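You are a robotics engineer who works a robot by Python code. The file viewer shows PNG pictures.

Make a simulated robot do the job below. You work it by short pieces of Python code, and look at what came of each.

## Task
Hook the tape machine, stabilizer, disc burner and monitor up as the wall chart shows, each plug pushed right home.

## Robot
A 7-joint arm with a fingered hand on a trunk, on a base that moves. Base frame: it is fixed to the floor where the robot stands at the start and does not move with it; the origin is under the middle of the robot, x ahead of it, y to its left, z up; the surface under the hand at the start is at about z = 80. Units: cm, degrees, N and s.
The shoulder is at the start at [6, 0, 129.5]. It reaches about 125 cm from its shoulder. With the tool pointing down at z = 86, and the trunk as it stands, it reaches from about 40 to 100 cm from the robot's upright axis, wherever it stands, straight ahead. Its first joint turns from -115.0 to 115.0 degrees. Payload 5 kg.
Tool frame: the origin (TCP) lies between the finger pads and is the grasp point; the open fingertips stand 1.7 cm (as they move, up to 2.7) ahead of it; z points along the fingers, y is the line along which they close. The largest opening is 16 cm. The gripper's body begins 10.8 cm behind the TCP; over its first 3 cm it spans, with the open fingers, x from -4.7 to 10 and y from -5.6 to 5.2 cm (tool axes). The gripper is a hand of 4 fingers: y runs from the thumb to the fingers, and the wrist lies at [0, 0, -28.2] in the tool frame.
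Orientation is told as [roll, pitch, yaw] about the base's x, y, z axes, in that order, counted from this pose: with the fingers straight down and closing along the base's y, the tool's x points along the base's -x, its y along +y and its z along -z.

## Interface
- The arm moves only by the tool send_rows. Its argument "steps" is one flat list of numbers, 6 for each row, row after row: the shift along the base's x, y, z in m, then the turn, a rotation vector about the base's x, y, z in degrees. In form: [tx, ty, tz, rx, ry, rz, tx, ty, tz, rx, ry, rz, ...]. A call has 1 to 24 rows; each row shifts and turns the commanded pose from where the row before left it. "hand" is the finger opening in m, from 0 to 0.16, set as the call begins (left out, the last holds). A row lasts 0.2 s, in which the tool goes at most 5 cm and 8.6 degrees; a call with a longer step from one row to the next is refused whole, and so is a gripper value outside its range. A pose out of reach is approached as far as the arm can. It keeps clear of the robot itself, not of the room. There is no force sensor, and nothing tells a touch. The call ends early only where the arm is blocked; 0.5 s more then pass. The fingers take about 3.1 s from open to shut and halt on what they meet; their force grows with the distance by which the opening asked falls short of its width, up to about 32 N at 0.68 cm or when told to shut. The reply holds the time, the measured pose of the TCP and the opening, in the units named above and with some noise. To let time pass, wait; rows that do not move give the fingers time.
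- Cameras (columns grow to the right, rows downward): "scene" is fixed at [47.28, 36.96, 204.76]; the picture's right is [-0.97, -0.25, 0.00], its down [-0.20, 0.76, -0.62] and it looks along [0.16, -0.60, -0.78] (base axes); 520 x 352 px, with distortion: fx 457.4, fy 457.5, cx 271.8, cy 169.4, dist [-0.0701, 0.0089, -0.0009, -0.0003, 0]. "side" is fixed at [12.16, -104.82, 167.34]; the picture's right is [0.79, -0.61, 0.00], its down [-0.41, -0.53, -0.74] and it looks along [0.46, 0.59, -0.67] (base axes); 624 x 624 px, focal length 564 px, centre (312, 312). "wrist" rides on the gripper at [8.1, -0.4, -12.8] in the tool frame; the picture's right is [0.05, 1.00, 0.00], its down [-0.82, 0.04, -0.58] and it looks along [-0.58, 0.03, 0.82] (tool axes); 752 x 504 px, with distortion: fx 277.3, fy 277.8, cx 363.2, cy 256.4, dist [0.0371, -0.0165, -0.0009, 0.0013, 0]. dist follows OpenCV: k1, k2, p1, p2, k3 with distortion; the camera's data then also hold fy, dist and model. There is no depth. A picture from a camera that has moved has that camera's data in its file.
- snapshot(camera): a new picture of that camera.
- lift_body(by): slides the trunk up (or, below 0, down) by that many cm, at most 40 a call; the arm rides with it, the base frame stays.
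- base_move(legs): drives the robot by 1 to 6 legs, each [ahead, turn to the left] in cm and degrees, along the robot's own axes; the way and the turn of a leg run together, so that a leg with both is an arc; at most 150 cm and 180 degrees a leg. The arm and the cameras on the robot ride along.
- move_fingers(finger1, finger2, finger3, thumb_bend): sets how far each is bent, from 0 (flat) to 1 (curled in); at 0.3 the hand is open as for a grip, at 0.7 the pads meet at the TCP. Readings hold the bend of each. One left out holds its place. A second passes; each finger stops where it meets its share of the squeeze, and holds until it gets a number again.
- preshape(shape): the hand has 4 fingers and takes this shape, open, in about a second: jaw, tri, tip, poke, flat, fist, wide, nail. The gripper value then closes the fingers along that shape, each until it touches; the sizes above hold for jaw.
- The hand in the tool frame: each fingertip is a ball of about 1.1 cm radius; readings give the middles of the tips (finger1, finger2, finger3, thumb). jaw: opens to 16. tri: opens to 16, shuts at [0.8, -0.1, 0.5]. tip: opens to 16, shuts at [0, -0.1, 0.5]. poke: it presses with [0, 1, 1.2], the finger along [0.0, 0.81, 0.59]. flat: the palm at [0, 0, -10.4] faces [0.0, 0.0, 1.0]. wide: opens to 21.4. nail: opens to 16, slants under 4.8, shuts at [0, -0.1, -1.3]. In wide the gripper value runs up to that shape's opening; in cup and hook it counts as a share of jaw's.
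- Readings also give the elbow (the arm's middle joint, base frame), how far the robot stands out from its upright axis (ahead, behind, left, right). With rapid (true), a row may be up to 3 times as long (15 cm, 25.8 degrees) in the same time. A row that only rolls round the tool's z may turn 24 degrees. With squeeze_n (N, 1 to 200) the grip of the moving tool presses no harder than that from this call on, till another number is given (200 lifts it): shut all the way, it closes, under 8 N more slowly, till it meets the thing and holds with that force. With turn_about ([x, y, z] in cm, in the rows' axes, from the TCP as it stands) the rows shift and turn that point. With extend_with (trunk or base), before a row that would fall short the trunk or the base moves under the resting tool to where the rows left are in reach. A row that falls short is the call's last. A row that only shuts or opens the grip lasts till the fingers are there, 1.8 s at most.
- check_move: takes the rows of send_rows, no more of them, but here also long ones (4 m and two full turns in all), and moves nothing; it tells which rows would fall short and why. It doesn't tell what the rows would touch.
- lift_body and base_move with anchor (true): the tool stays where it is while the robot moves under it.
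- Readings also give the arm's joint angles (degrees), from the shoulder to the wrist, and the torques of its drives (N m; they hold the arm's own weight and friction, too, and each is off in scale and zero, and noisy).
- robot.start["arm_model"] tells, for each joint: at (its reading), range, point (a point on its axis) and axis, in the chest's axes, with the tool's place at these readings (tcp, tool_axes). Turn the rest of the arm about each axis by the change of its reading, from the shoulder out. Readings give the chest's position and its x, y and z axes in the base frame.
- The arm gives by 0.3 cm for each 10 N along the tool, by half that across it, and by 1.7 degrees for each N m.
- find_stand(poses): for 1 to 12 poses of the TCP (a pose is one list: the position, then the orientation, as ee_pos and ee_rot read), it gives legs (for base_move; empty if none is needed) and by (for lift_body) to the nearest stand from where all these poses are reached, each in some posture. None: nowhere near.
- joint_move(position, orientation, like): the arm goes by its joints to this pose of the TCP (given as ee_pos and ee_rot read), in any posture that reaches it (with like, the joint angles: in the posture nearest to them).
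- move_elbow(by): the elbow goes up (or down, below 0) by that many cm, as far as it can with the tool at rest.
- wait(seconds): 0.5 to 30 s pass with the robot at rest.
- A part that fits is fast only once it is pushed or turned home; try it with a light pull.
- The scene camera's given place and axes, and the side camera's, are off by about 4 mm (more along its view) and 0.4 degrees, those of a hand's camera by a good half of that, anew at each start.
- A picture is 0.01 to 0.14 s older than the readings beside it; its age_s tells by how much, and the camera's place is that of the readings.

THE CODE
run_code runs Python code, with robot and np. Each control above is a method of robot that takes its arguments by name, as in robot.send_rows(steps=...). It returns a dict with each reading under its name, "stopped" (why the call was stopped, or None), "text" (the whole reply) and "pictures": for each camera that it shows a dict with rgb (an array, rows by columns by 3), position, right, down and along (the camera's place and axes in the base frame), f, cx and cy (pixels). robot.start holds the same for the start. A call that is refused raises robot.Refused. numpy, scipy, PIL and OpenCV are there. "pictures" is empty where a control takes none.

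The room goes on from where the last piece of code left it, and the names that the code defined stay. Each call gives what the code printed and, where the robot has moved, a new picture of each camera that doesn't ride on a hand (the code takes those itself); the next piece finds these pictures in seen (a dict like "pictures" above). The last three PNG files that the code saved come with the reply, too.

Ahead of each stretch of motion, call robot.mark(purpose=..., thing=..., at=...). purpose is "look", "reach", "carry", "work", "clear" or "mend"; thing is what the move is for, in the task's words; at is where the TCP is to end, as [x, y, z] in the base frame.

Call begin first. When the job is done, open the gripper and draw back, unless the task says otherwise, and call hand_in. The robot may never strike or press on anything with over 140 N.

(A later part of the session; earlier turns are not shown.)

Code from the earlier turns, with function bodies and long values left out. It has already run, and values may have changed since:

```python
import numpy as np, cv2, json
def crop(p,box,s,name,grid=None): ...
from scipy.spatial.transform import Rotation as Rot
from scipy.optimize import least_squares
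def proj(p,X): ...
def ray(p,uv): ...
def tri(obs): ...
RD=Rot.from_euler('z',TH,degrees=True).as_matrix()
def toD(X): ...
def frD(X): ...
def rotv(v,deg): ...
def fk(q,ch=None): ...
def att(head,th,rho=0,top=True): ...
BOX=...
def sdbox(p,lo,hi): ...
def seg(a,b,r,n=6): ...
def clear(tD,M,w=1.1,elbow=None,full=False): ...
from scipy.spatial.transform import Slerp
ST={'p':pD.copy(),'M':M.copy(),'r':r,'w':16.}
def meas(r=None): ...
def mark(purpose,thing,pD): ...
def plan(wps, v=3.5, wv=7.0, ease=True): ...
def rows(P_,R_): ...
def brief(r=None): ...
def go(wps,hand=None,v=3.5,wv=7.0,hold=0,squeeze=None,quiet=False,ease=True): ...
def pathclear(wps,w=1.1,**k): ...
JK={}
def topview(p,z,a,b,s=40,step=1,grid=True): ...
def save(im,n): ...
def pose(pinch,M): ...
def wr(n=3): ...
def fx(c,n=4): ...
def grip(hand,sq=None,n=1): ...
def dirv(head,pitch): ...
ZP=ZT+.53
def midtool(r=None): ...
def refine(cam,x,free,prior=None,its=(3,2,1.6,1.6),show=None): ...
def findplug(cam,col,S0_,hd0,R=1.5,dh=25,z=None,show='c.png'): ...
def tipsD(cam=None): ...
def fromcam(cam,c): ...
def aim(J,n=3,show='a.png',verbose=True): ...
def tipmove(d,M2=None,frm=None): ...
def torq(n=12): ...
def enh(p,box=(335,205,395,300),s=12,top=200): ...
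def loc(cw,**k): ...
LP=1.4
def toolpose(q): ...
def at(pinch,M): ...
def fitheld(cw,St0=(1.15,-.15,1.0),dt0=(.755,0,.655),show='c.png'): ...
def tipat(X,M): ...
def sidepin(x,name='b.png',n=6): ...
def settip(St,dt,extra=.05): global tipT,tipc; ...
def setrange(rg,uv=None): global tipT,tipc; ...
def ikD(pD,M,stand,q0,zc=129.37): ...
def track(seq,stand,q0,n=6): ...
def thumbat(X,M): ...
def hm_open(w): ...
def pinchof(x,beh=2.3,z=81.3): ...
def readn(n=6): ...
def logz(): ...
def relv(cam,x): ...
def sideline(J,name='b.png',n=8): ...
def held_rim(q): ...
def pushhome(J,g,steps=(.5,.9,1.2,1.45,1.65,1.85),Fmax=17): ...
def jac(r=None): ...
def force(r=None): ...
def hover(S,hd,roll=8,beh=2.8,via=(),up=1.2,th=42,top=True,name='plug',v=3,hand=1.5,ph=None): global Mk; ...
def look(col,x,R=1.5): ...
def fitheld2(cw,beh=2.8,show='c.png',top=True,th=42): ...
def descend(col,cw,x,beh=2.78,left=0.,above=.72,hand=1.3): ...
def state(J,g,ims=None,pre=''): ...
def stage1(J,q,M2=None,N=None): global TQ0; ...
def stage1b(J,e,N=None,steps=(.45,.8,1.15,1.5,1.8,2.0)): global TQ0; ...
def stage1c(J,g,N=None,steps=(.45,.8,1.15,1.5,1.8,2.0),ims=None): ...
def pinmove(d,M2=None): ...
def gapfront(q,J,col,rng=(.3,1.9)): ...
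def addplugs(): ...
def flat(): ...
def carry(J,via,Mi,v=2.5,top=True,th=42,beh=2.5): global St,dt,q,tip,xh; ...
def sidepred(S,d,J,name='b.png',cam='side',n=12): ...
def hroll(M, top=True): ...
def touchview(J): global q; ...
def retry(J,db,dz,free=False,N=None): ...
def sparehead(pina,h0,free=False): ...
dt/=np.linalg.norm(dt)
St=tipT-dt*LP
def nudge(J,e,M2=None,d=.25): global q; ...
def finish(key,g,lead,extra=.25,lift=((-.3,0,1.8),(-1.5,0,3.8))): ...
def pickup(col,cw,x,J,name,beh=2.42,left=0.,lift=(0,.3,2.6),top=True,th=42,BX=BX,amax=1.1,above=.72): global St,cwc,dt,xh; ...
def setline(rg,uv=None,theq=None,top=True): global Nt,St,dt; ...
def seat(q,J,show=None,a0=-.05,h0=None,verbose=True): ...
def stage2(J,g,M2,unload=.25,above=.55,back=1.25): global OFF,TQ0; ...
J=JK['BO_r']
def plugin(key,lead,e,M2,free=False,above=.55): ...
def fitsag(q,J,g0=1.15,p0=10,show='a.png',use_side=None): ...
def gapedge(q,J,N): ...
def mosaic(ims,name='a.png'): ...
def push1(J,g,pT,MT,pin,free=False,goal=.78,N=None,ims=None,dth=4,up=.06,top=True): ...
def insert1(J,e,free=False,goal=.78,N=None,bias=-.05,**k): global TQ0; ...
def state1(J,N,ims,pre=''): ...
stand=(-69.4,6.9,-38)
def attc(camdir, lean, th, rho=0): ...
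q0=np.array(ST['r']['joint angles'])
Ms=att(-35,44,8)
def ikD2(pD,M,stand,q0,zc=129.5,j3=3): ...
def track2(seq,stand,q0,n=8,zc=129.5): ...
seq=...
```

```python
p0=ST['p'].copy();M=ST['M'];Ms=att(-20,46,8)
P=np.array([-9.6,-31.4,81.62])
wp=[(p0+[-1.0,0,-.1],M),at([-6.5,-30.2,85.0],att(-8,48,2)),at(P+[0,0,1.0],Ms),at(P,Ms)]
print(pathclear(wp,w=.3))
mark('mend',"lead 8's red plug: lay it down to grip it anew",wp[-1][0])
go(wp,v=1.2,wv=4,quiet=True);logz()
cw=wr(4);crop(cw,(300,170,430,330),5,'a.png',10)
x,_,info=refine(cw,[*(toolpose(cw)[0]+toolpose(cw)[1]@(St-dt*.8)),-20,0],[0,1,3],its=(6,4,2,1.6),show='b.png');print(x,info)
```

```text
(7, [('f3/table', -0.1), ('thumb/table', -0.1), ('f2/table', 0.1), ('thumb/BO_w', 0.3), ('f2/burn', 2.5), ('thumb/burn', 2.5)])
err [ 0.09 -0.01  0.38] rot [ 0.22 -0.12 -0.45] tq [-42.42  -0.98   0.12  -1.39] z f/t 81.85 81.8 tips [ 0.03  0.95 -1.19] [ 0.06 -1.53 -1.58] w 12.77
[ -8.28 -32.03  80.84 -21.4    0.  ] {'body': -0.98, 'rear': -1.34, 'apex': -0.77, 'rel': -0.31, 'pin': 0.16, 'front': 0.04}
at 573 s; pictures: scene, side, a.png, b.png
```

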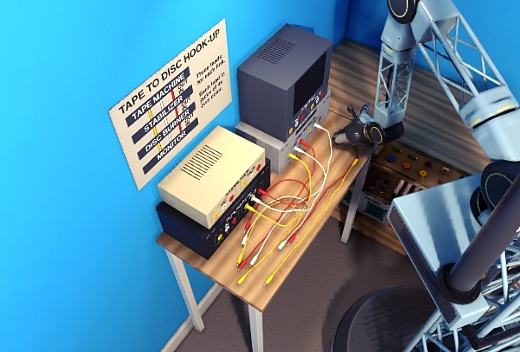

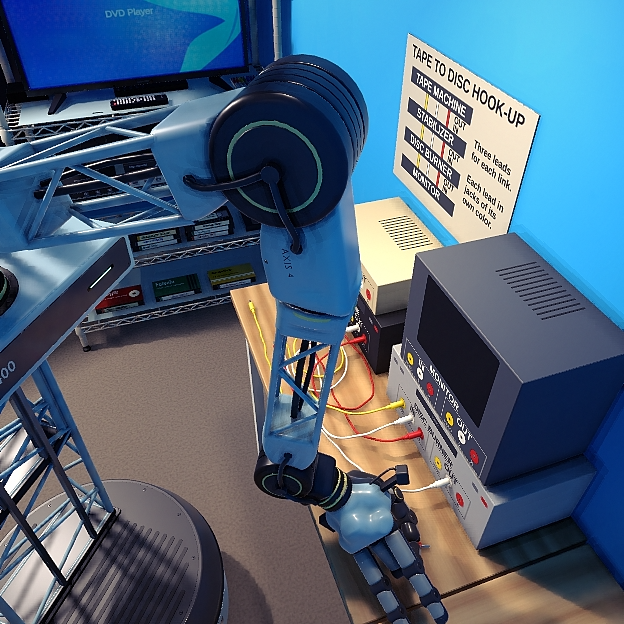

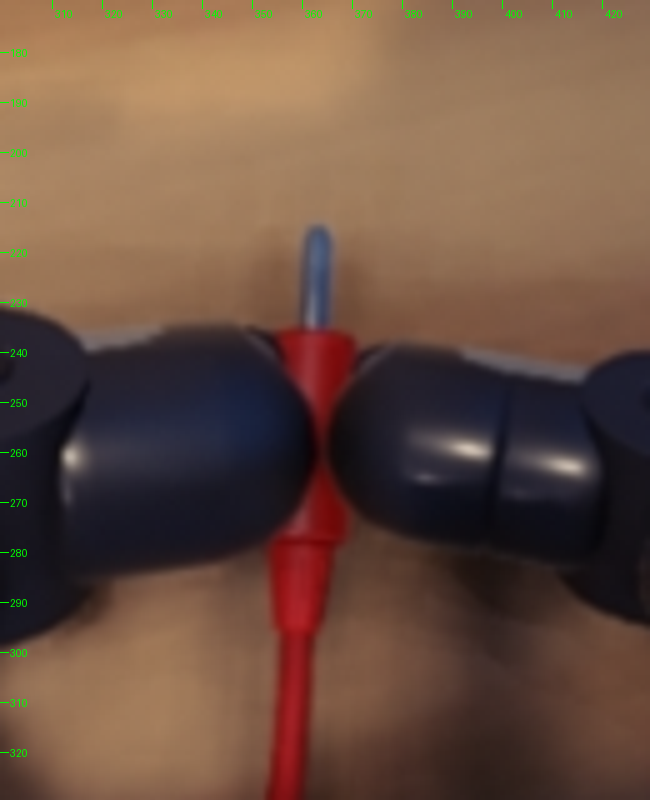

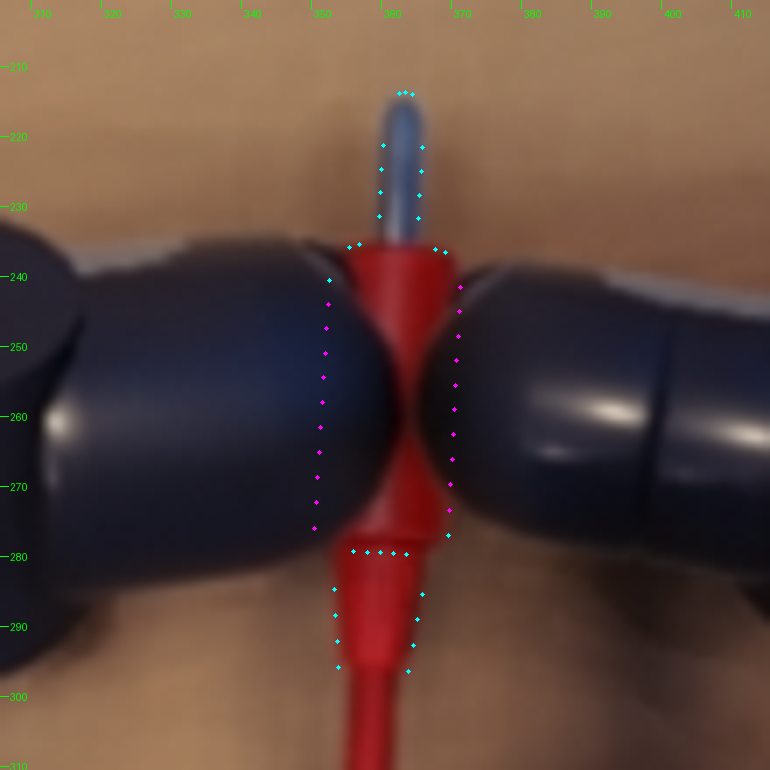

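```python
mark('clear',"lead 8's red plug",ST['p']+[0,0,14])
grip(1.6,200)
p0=ST['p'].copy()
r=robot.lift_body(by=14);ST['r']=r;ST['p']=p0+[0,0,14];brief();print(r['chest position'])
cs=fx('scene',6);cd=fx('side',6)
save(topview(cd,ZP,(-16,-2),(-38,-22),s=40,step=1),'a.png')
cw=wr();x=findplug(cw,'r',[-8.2,-32],-22,R=2.)
```

```text
t 574.8 tcp [ -8.86 -31.99  80.87] err [ 0.1  -0.01  0.37] rot err [ 0.22 -0.12 -0.45] w 1.66 stop None
  q [-5.4, 65.2, -1.5, 122.0, -6.2, -53.8, 80.1] tq [-0.23, -42.88, 0.73, -1.05, 0.24, -1.53, -0.13] 
  tips [[3.04, 12.2, -1.25], [0.0, 1.93, -1.17], [-3.05, 12.62, -1.5], [-0.01, -2.11, -1.44]] bend [0.03, 0.71, 0.01, 0.56]
t 577.3 tcp [ -8.8  -32.05  94.69] err [ 0.16 -0.07  0.19] rot err [ 0.22 -0.12 -0.45] w 1.65 stop None
  q [-6.1, 65.1, -2.2, 122.1, -6.4, -53.8, 80.9] tq [-0.48, -43.6, 1.44, -0.91, 0.18, -1.46, -0.06] 
  tips [[3.04, 12.2, -1.25], [0.0, 1.93, -1.17], [-3.05, 12.62, -1.5], [-0.01, -2.11, -1.44]] bend [0.03, 0.71, 0.01, 0.56]
[6.22, -25.92, 143.4]
plug r [ -8.36 -33.16  80.61 -33.04   0.  ] score 0.74 {'body': 0.05, 'rear': -0.12, 'apex': -0.04, 'rel': 0.26, 'pin': 0.1, 'front': 0.17}
at 577 s; pictures: scene, side, a.png, c.png
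```

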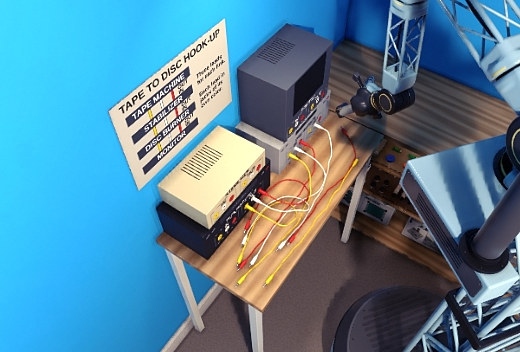

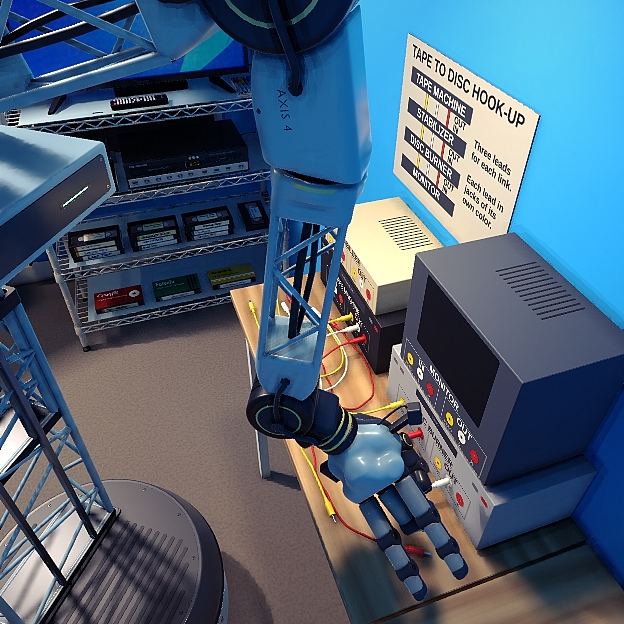

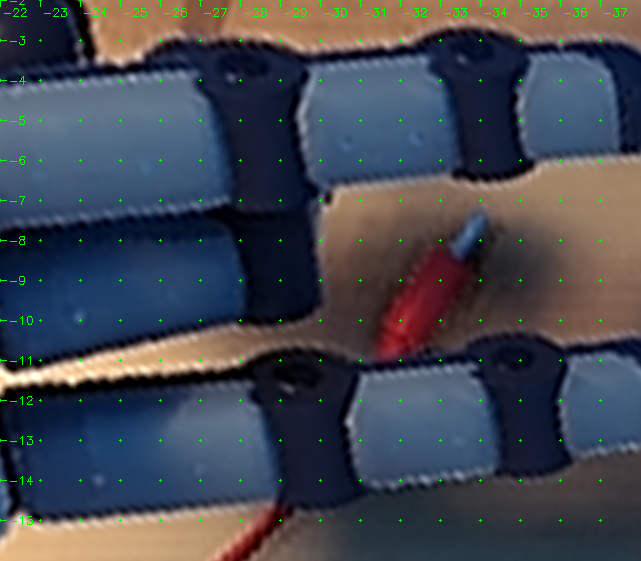

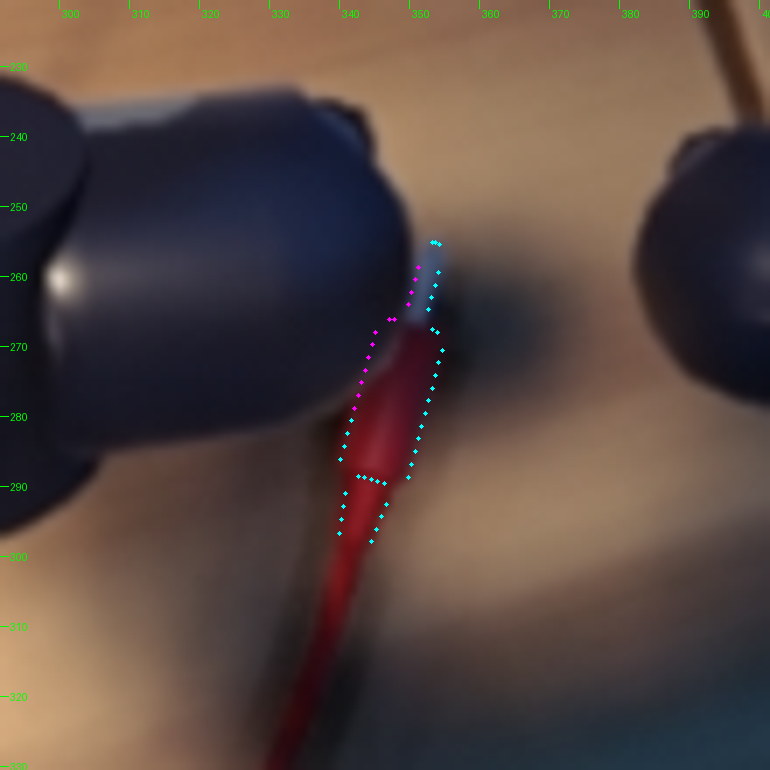

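```python
TH2=21
Mk=att(-28,TH2,6,False);x=np.array([-8.36,-33.16,ZP,-33.,0]);P=pinchof(x,2.65)
via=[pose([-15,-31.5,94.5],attc(15,-20,36)),pose([-17.5,-31.5,92.5],attc(65,-25,27)),pose([-15.5,-31.5,89],attc(120,-28,23))]
wp=via+[at(P+[-.6,0,4.2],Mk),at(P+[0,0,1.3],Mk)]
print(pathclear(wp,w=1.5))
track2([('now',(ST['p'],ST['M']))]+[(str(i),w) for i,w in enumerate(wp)],stand,ST['r']['joint angles'],zc=143.4)
print(clear(*at(P,Mk),w=1.3,full=True))
P_,R_=plan(wp,3,7);rs=rows(P_,R_);print(len(rs))
print(robot.check_move(steps=[float(v) for r_ in rs[:24] for v in r_])['text'])
```

```text
(28, [('thumb/table', 0.8), ('f3/burn', 0.9), ('f2/table', 1.1), ('f3/BO_w', 1.2), ('f1/table', 1.3), ('f3/mon', 2.3)])
  now      [ -0.  66.   3. 121.  -6. -53.  74.] e 0.00 min|j6| 53
  0        [  5.  63.   3. 123. -16. -41.  48.] e 0.00 min|j6| 41
  1        [  4.  62.   3. 122. -10. -31.  -7.] e 0.00 min|j6| 31
  2        [  2.  66.   3. 116.  -4. -24. -65.] e 0.00 min|j6| 24
  3        [  2.  70.   3. 107. -22. -18. -78.] e 0.00 min|j6| 18
  4        [  1.  74.   3. 104. -21. -19. -79.] e 0.00 min|j6| 18
[('thumb/table', -0.5), ('f2/table', -0.3), ('f1/table', 0.0), ('f3/BO_w', 0.6), ('f3/burn', 0.9), ('f3/table', 2.5), ('f2/BO_w', 4.2), ('f1/BI_r', 4.8)]
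28
every row is in reach
fingertips at the last pose, as now bent (base frame): [[56.4, -72.0, 88.6], [48.8, -79.5, 88.0], [59.1, -76.8, 91.0], [45.3, -81.5, 87.6]]
at 577 s; pictures: scene, side
```

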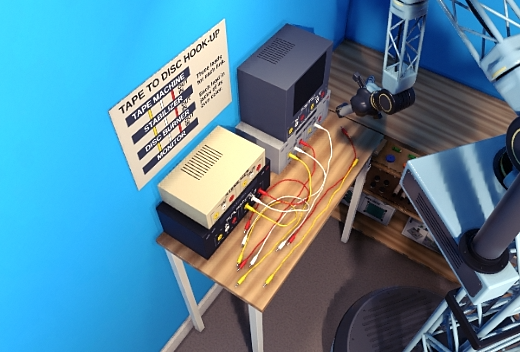

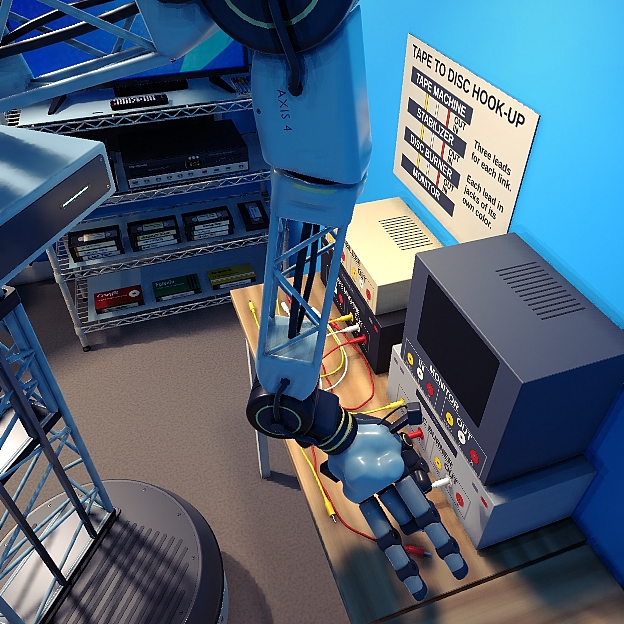

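```python
mark('reach',"lead 8's red plug",at(P,Mk)[0])
go(wp,v=3,wv=7,hand=1.5,squeeze=200);logz()
cw,x=look('r',x)
crop(cw,(150,100,600,450),2,'a.png',50)
```

```text
t 583.6 tcp [ -9.98 -31.85  81.56] err [ 0.17 -0.18  0.38] rot err [ 0.23  0.07 -0.33] w 1.62 stop None
  q [-41.0, 90.5, -44.0, 103.9, -47.1, -51.2, -6.6] tq [-0.8, -43.92, -12.61, 1.74, 0.81, -0.59, -0.01] 
  tips [[2.94, 12.29, -1.3], [0.05, 1.82, -1.14], [-3.05, 12.62, -1.5], [-0.01, -2.11, -1.44]] bend [0.02, 0.72, 0.01, 0.56]
err [ 0.17 -0.18  0.38] rot [ 0.23  0.07 -0.33] tq [-43.92   1.74   0.81  -0.59] z f/t 82.8 82.67 tips [ 0.05  1.82 -1.14] [-0.01 -2.11 -1.44] w 1.62
plug r [ -8.45 -32.99  80.61 -32.95   0.  ] score 0.85 {'body': 0.2, 'rear': -0.23, 'apex': -0.7, 'rel': 0.11, 'pin': 0.4, 'front': 0.32}
rel (behind,left,above) [ 2.39 -0.12  2.07]
at 584 s; pictures: scene, side, c.png, a.png
```

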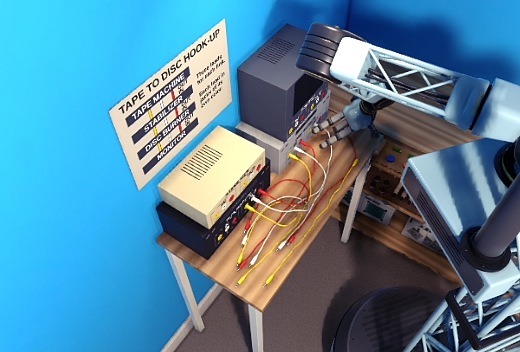

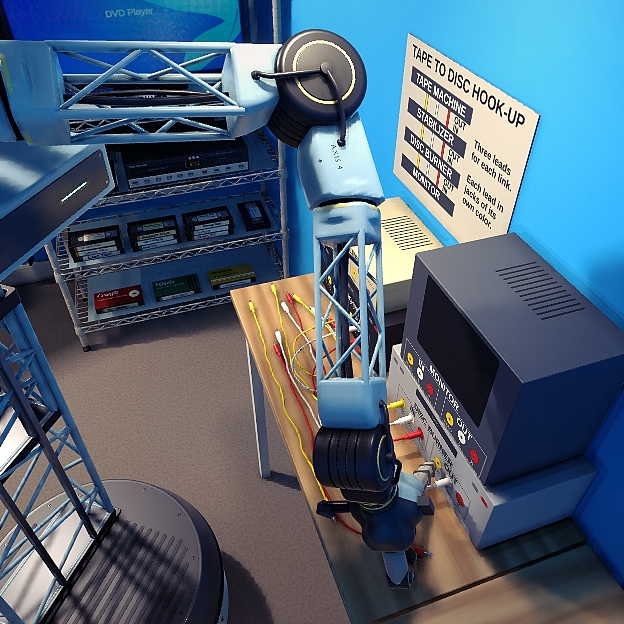

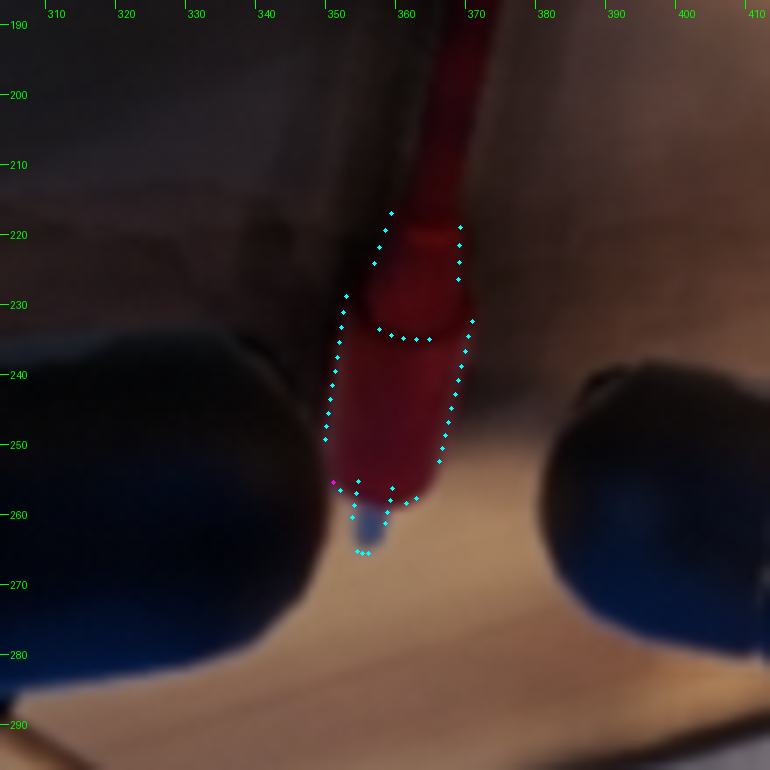

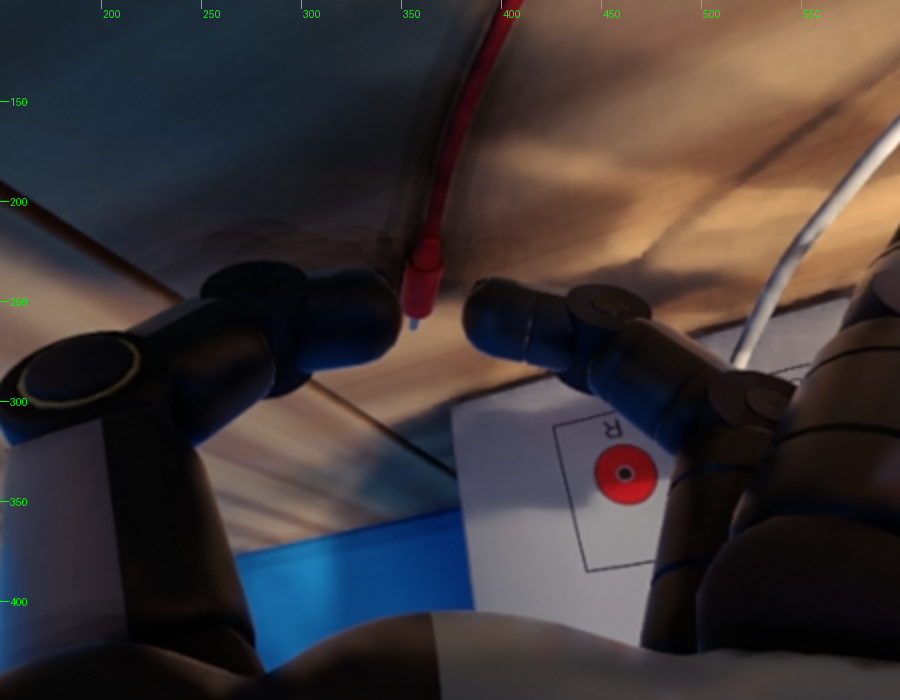

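```python
def armpts(r=None):
    r=r or ST['r'];p,M=meas(r);el=toD(r['elbow']);return el,p+M@[0,0,-28.2]
def armclear(r=None):
    r=r or ST['r'];p,M=meas(r);el,wv=armpts(r)
    out=[]
    qj=np.array(r['joint angles']);pp,RR,pts,axs=fk(qj,np.zeros(3));Cx=RD.T@np.array(r['chest axes']).T;c0=toD(r['chest position'])
    P=[c0+Cx@v for v in pts]
    v=np.array(seg(P[5],P[4],6,8)+seg(P[4],P[3],7,5)+seg(P[3],P[2],7,6)+seg(P[5],P[6],5.5,3))
    d={b:round(float((sdbox(v[:,:3],*BOX[b])-v[:,3]).min()),1) for b in('mon','stab','wall')}
    print('elbow',el,'wrist',wv,'j6 pt',P[5],'j5 pt',P[4],d)
armclear()
crop(fx('side',3),(200,0,624,624),2,'a.png')
```

```text
elbow [-14.76   2.59 140.52] wrist [-20.15 -29.59 107.76] j6 pt [-20.21 -29.63 107.57] j5 pt [-13.56  -8.14 129.38] {'mon': 10.5, 'stab': 27.2, 'wall': 31.6}
at 584 s; pictures: a.png
```

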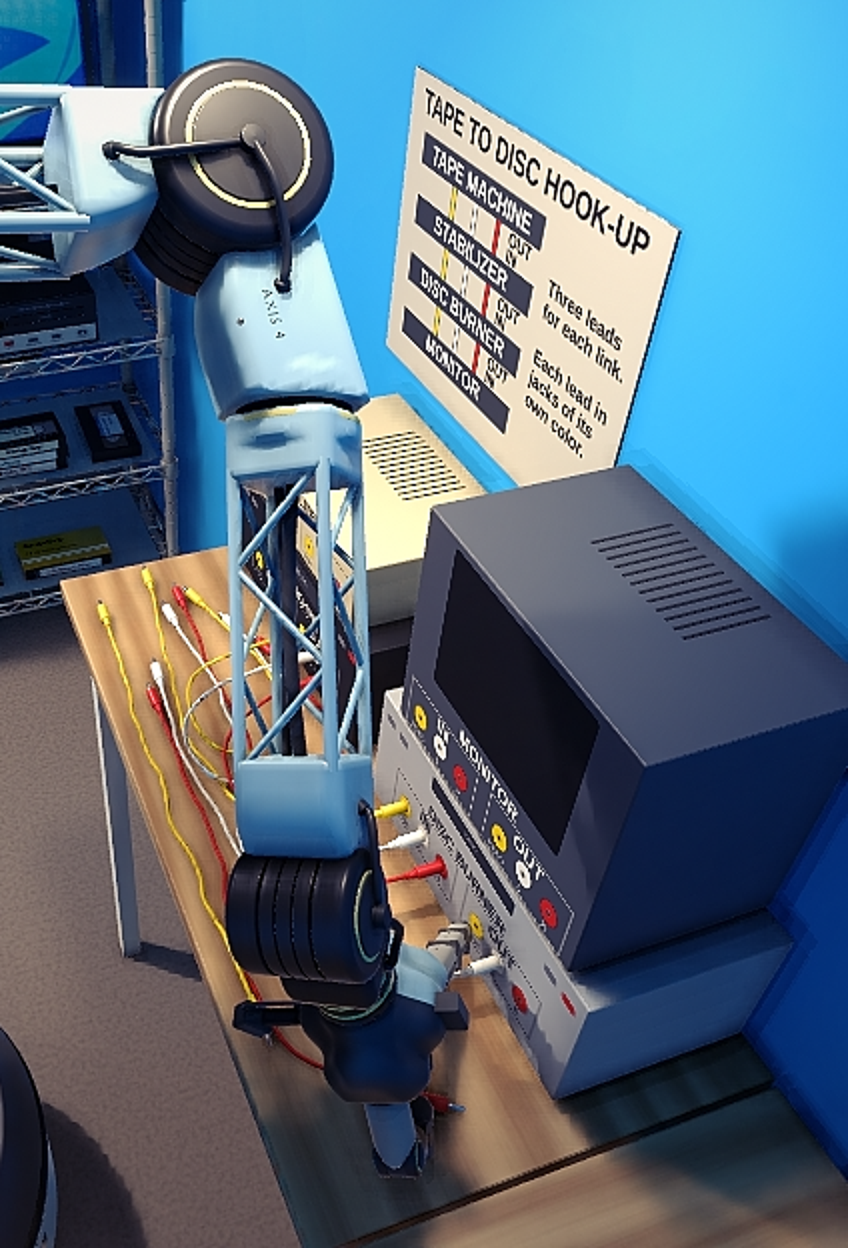

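```python
BX2=(335,205,395,305)
cw,x=descend('r',cw,x,beh=2.65,left=0.,above=.95,hand=1.4)
save(enh(cw,BX2,8,150),'d.png');armclear()
```

```text
err [ 0.18 -0.13  0.5 ] rot [ 0.18 -0.02 -0.33] tq [-43.68   2.03   0.78  -0.44] z f/t 81.81 81.61 tips [ 0.01  1.69 -1.17] [ 0.01 -1.99 -1.38] w 1.34
plug r [ -8.39 -33.26  80.61 -33.15   0.  ] score 0.70 {'body': -0.03, 'rear': -0.18, 'apex': -0.74, 'rel': 0.23, 'pin': 0.44, 'front': 0.26}
rel (behind,left,above) [2.7  0.05 1.02]
elbow [-14.57   2.61 139.47] wrist [-20.33 -29.27 106.74] j6 pt [-20.25 -29.31 106.47] j5 pt [-13.61  -7.99 128.45] {'mon': 10.2, 'stab': 26.4, 'wall': 31.6}
at 585 s; pictures: scene, side, c.png, d.png
```

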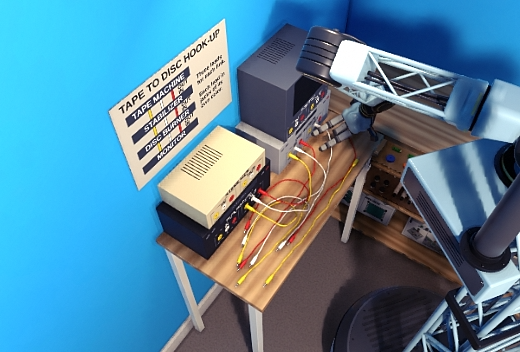

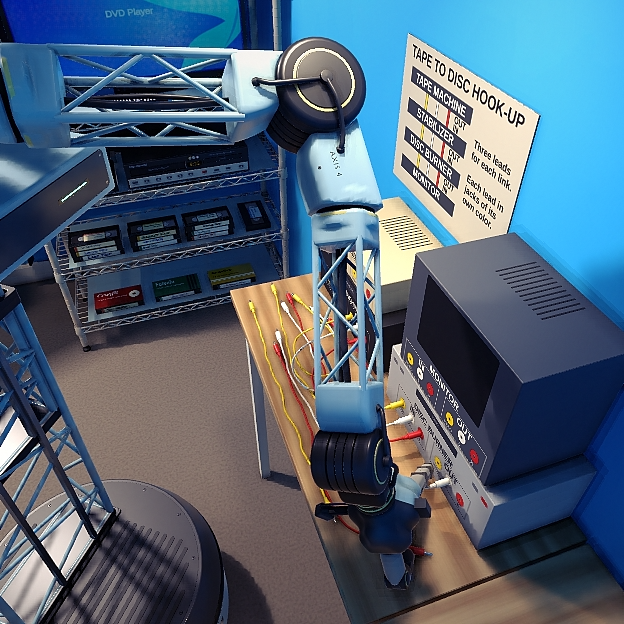

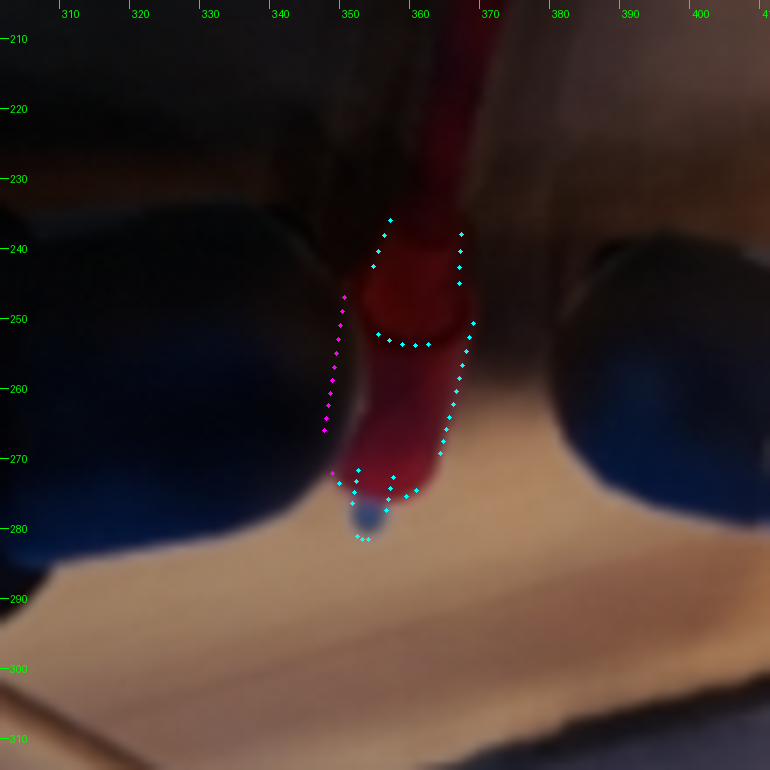

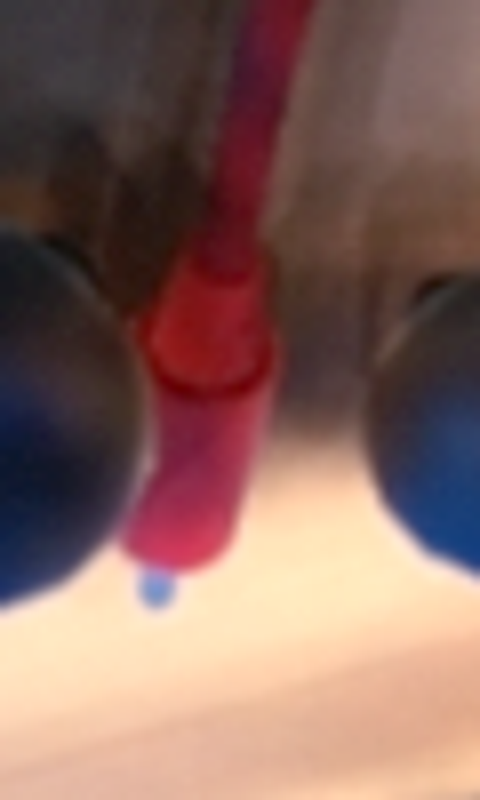

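```python
M=ST['M'];n_=np.array([-dirv(x[3],0)[1],dirv(x[3],0)[0],0])
go([(ST['p']+[0,0,-.3]-n_*.12,M)],v=.3,quiet=True);logz()
cw,x=look('r',x,R=.8);ims=[enh(cw,BX2,5,150)];save(np.hstack(ims),'d.png')
```

```text
err [ 0.16 -0.07  0.66] rot [ 0.05 -0.05 -0.37] tq [-41.35   2.41   0.2   -0.4 ] z f/t 81.67 81.56 tips [ 0.01  1.69 -1.17] [ 0.01 -1.94 -1.46] w 1.36
plug r [ -8.26 -33.05  80.61 -31.84   0.  ] score 0.76 {'body': 0.04, 'rear': 0.07, 'apex': -0.86, 'rel': -0.43, 'pin': 0.2, 'front': 0.24}
rel (behind,left,above) [ 2.7  -0.03  0.89]
at 586 s; pictures: scene, side, c.png, d.png
```

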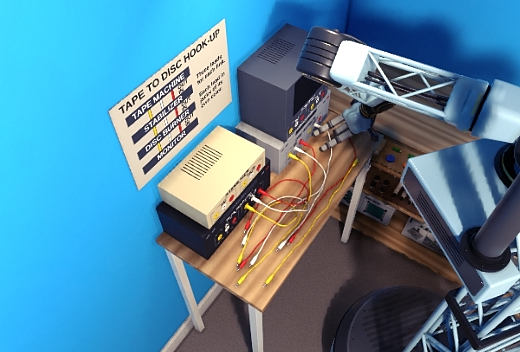

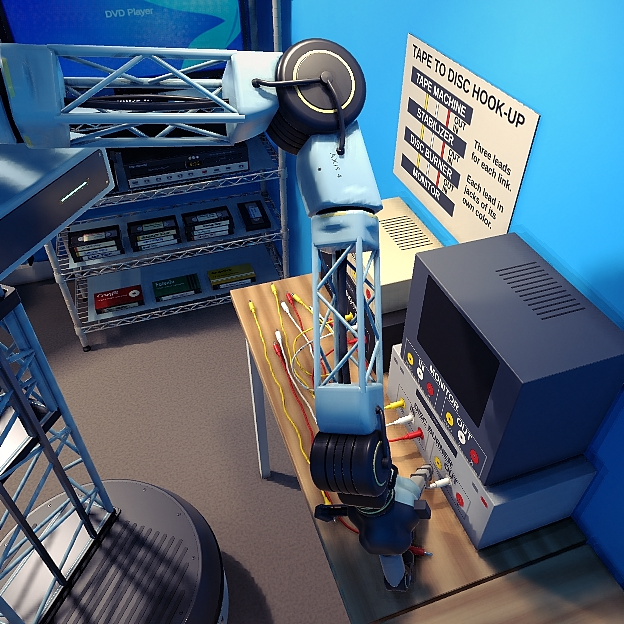

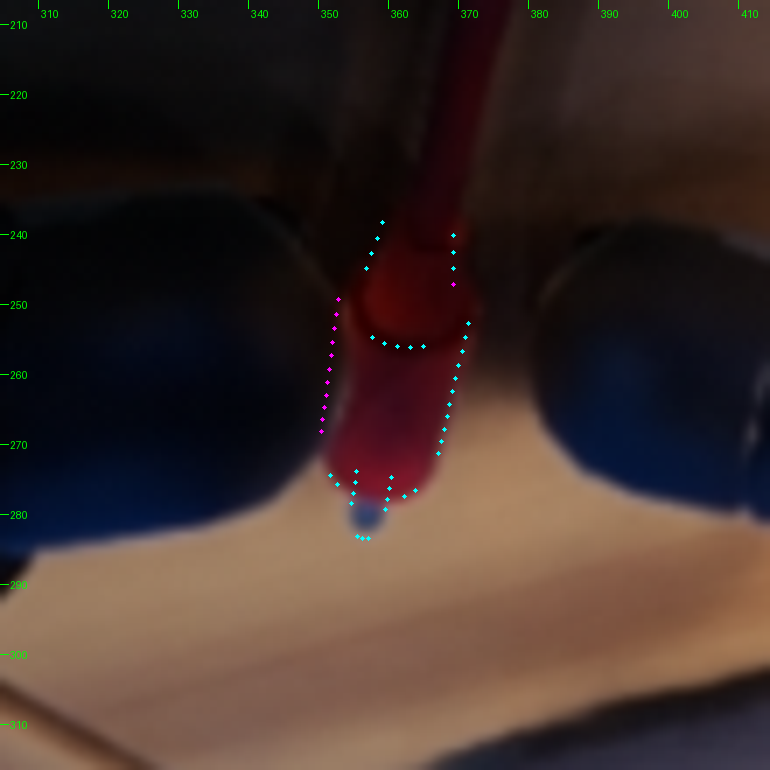

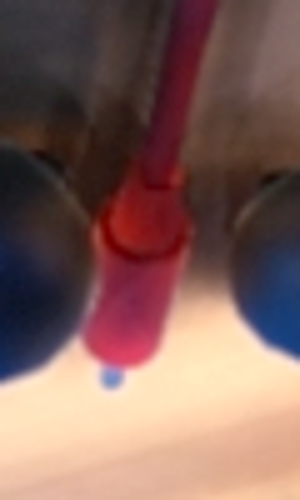

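```python
ST['r']=robot.send_rows(steps=[0.]*6,hand=0.,squeeze_n=12);ST['w']=0;logz();cwc=wr(4);ims.append(enh(cwc,BX2,5,150));save(np.hstack(ims),'d.png')
print(ST['r']['fingertips'],ST['r']['bend'])
xc,sd,info=refine(cwc,[*x[:3],-29,0],[0,1,3],its=(6,4,2,1.6),show='c.png');print(xc,info,relv(cwc,xc))
```

```text
err [0.13 0.09 0.54] rot [ 0.42 -0.16 -0.32] tq [-40.86   2.88   0.61   0.44] z f/t 81.37 81.43 tips [ 0.    1.   -1.04] [ 0.05 -1.49 -1.43] w 0.25
[[2.91, 11.29, -0.54], [0.0, 1.0, -1.04], [-2.98, 11.33, -0.44], [0.05, -1.49, -1.43]] [0.12, 0.74, 0.12, 0.86]
[ -7.97 -33.24  80.61 -24.61   0.  ] {'body': 0.53, 'rel': -0.03, 'pin': -0.11, 'front': 0.21} (np.float64(3.1203484899798775), np.float64(0.3710184232977461), np.float64(0.8458521879826009))
at 587 s; pictures: scene, side, d.png, c.png
```

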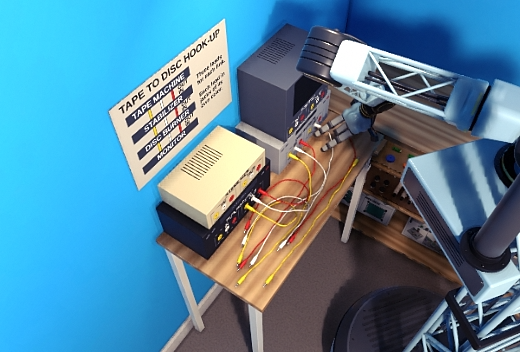

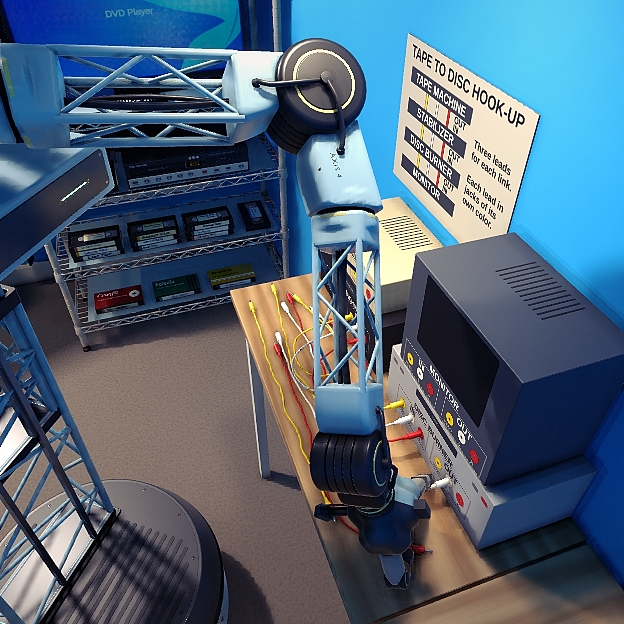

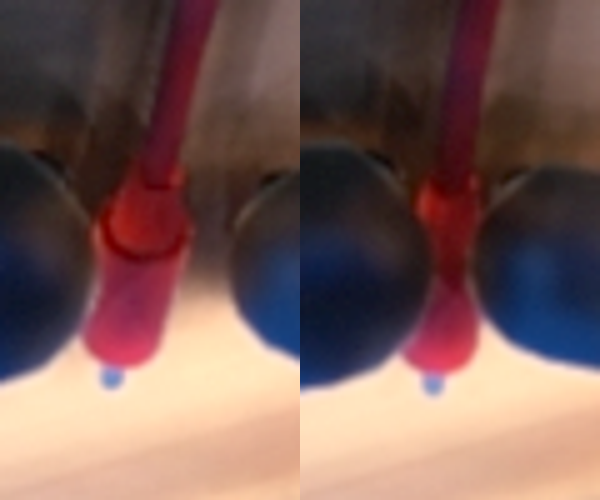

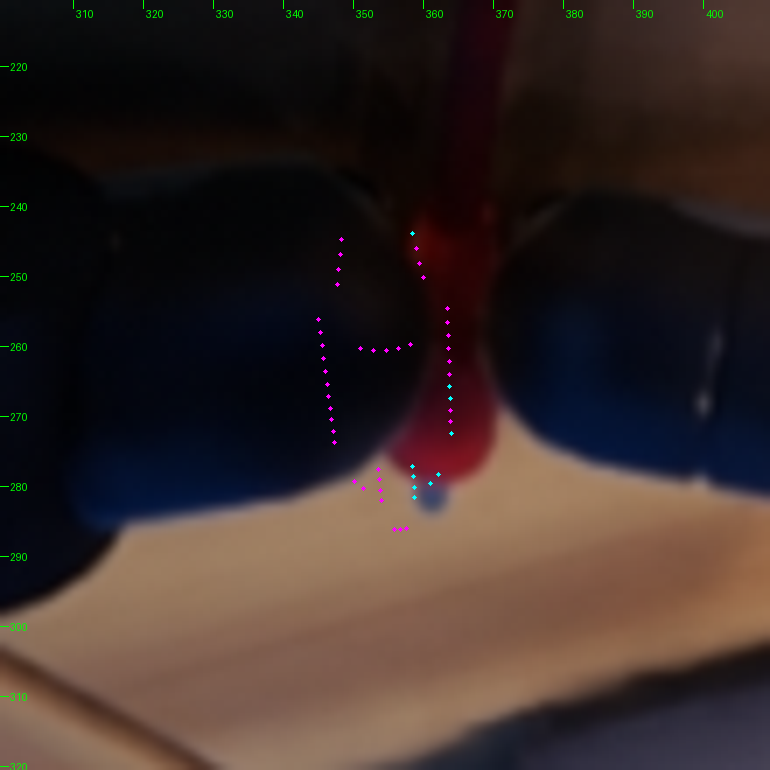

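```python
NAME="lead 8's red plug into the disc burner's OUT"
mark('carry',NAME,J+[-3,0,0]);M=ST['M']
p0=ST['p'].copy();go([(p0+[0,0,1.1],M)],v=.8,quiet=True);logz();ims.append(enh(wr(3),BX2,5,150))
go([(p0+[0,.3,2.8],M)],v=.7,squeeze=26,hold=1,quiet=True);logz();ims.append(enh(wr(3),BX2,5,150));flat();logz()
cw=wr(6);ims.append(enh(cw,BX2,5,150));save(np.hstack(ims),'d.png')
cd=fx('side',10);u=proj(cd,frD(tipsD()[[1,3]].mean(0)))[0].astype(int);crop(cd,(u[0]-25,u[1]-20,u[0]+30,u[1]+20),14,'b.png',5)
```

```text
err [0.18 0.07 0.26] rot [-0.06  0.13 -0.04] tq [-42.14   2.67   1.7    0.62] z f/t 82.31 82.26 tips [-0.01  1.11 -1.17] [ 0.04 -1.53 -1.42] w 0.15
err [-0.06 -0.05  0.37] rot [-0.03 -0.01 -0.1 ] tq [-44.8    0.85   1.25  -0.31] z f/t 84.09 83.81 tips [ 0.01  0.99 -1.15] [ 0.08 -1.6  -1.17] w 0.02
bend [0.04, 0.75, 0.04, 0.6]
err [-0.05 -0.09  0.4 ] rot [ 0.18 -0.02 -0.43] tq [-43.17   2.05   0.74  -0.47] z f/t 84.12 83.84 tips [ 0.01  0.99 -1.15] [ 0.08 -1.6  -1.17] w 12.39
at 591 s; pictures: scene, side, d.png, b.png
```

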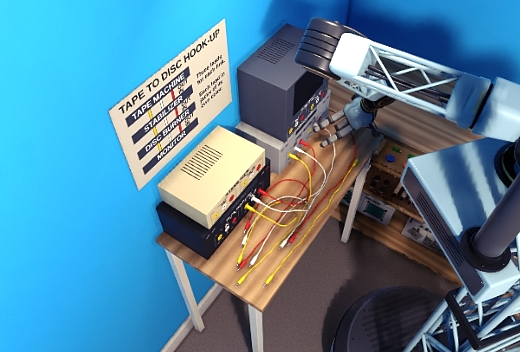

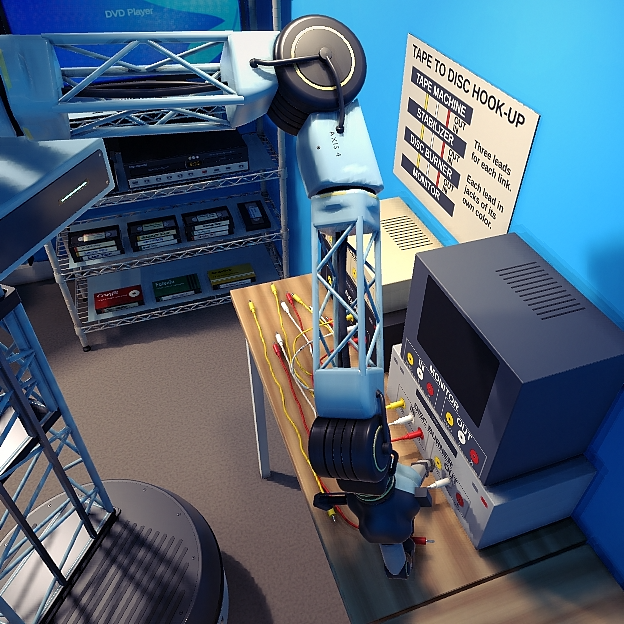

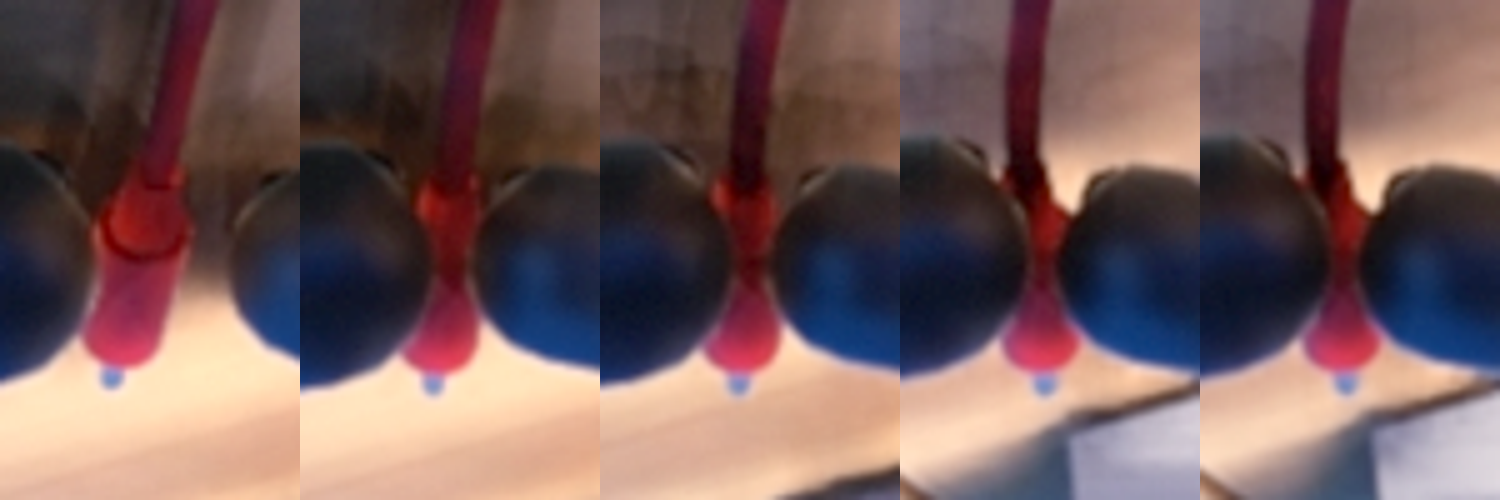

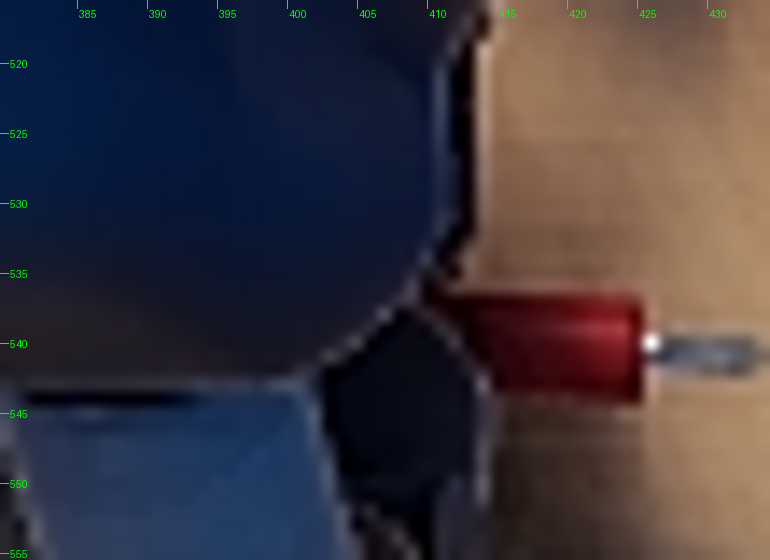

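```python
def fit2(q,x0,cd=None,sp=None,show='c.png',pri=None):
    def prior(xx):
        r=[]
        if cd is not None:
            d=dirv(xx[3],xx[4])
            for s,uv in sp: r+=list((proj(cd,frD(xx[:3]+d*s))[0]-uv)/.6)
        if pri is not None: r+=list(pri(xx))
        return r
    x,sd,info=refine(q,x0,[0,1,2,3,4],prior=prior,its=(3,2,1.6,1.6),show=show)
    pT,MT=toolpose(q);St=(x[:3]-pT)@MT;dt=dirv(x[3],x[4])@MT;m=midtool(q['rd']);nn=np.array([dt[2],0,-dt[0]]);nn/=np.linalg.norm(nn)
    print('held',x,'sd',sd,info,'\n St',St,'dt',dt,'behind %.2f above %.2f'%((St-m)@dt,(St-m)@nn),'theq %.1f yaw %.1f'%(np.degrees(np.arctan2(dt[2],abs(dt[0]))),np.degrees(np.arcsin(dt[1]))))
    return x,St,dt
pT,MT=toolpose(cw)
print(tri([(cw,(364.2,282.)),(cd,(433.3,541))]))
tp=toD(tri([(cw,(364.2,282.)),(cd,(433.3,541))])[0]) if isinstance(tri([(cw,(364.2,282.)),(cd,(433.3,541))]),tuple) else toD(tri([(cw,(364.2,282.)),(cd,(433.3,541))]))
print(tp,(tp-pT)@MT,np.linalg.norm(tp-toD(cw['position'])))
x0=[*(tp-dirv(-24,0)*LP),-24,0]
xh,St,dt=fit2(cw,x0,cd,[(0,(425.3,540.4)),(LP,(433.6,541))])
```

```text
(array([ 52.37, -83.88,  83.23]), [array([-1.7, -0.8]), array([ 0.2, -0.8])])
[ -6.98 -33.16  83.23] [-3.55 -0.03  1.15] 18.658427344645204
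held [ -8.31 -32.79  83.37 -28.43  -2.56] sd [0.08 0.04 0.06 0.69 1.62] {'apex': -0.1, 'rel': -0.13, 'pin': -0.02, 'front': -0.47} 
 St [-2.35 -0.32  0.51] dt [-0.92 -0.    0.4 ] behind 2.86 above 0.58 theq 23.5 yaw -0.2
at 591 s; pictures: c.png
```

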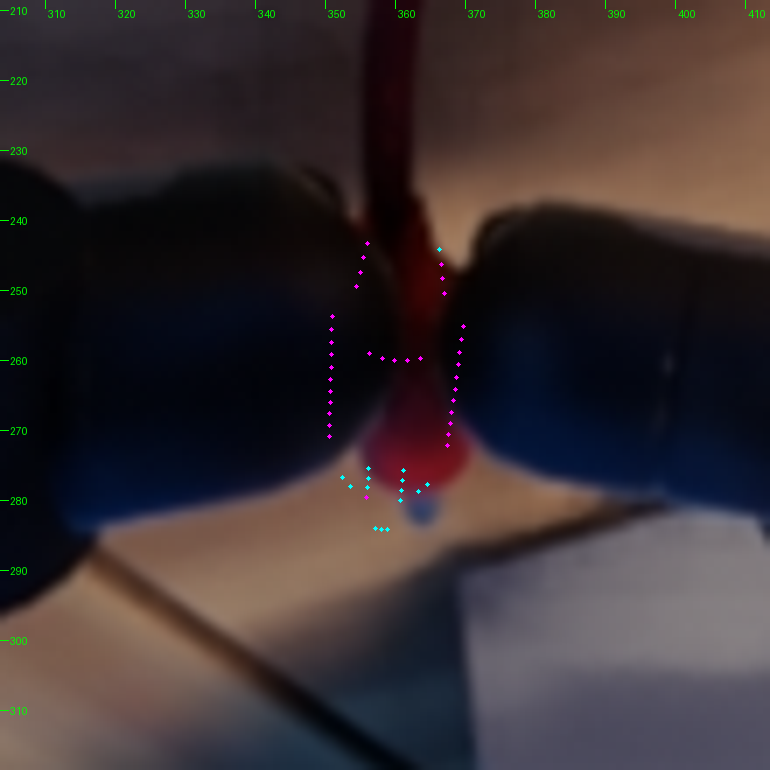

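```python
C0=toD(cw['position']);rr=RD.T@ray(cw,(363.9,282.));rr/=np.linalg.norm(rr);tp=C0+rr*18.66
def pri(xx):
    d=dirv(xx[3],xx[4]);a_,b_=proj(cd,frD(xx[:3]+d*LP))[0],proj(cd,frD(xx[:3]-d*2))[0];v=a_-b_
    return [(np.linalg.norm(xx[:3]+d*LP-C0)-18.66)/.1,(np.degrees(np.arctan2(v[1],v[0]))-3.0)/2.]
xh,St,dt=fit2(cw,[*(tp-dirv(-24,0)*LP),-24,0],pri=pri)
for s in (LP,0,-1): print(proj(cd,frD(xh[:3]+dirv(xh[3],xh[4])*s))[0])
```

```text
held [ -8.21 -32.54  83.36 -22.89  -2.39] sd [0.08 0.04 0.05 0.4  0.72] {'apex': -0.01, 'rel': 0.16, 'pin': 0.86, 'front': 0.01} 
 St [-2.3  -0.06  0.54] dt [-0.91  0.09  0.4 ] behind 2.85 above 0.60 theq 23.9 yaw 5.3
[433.65 539.4 ]
[424.56 538.65]
[418.07 538.11]
at 591 s; pictures: c.png
```

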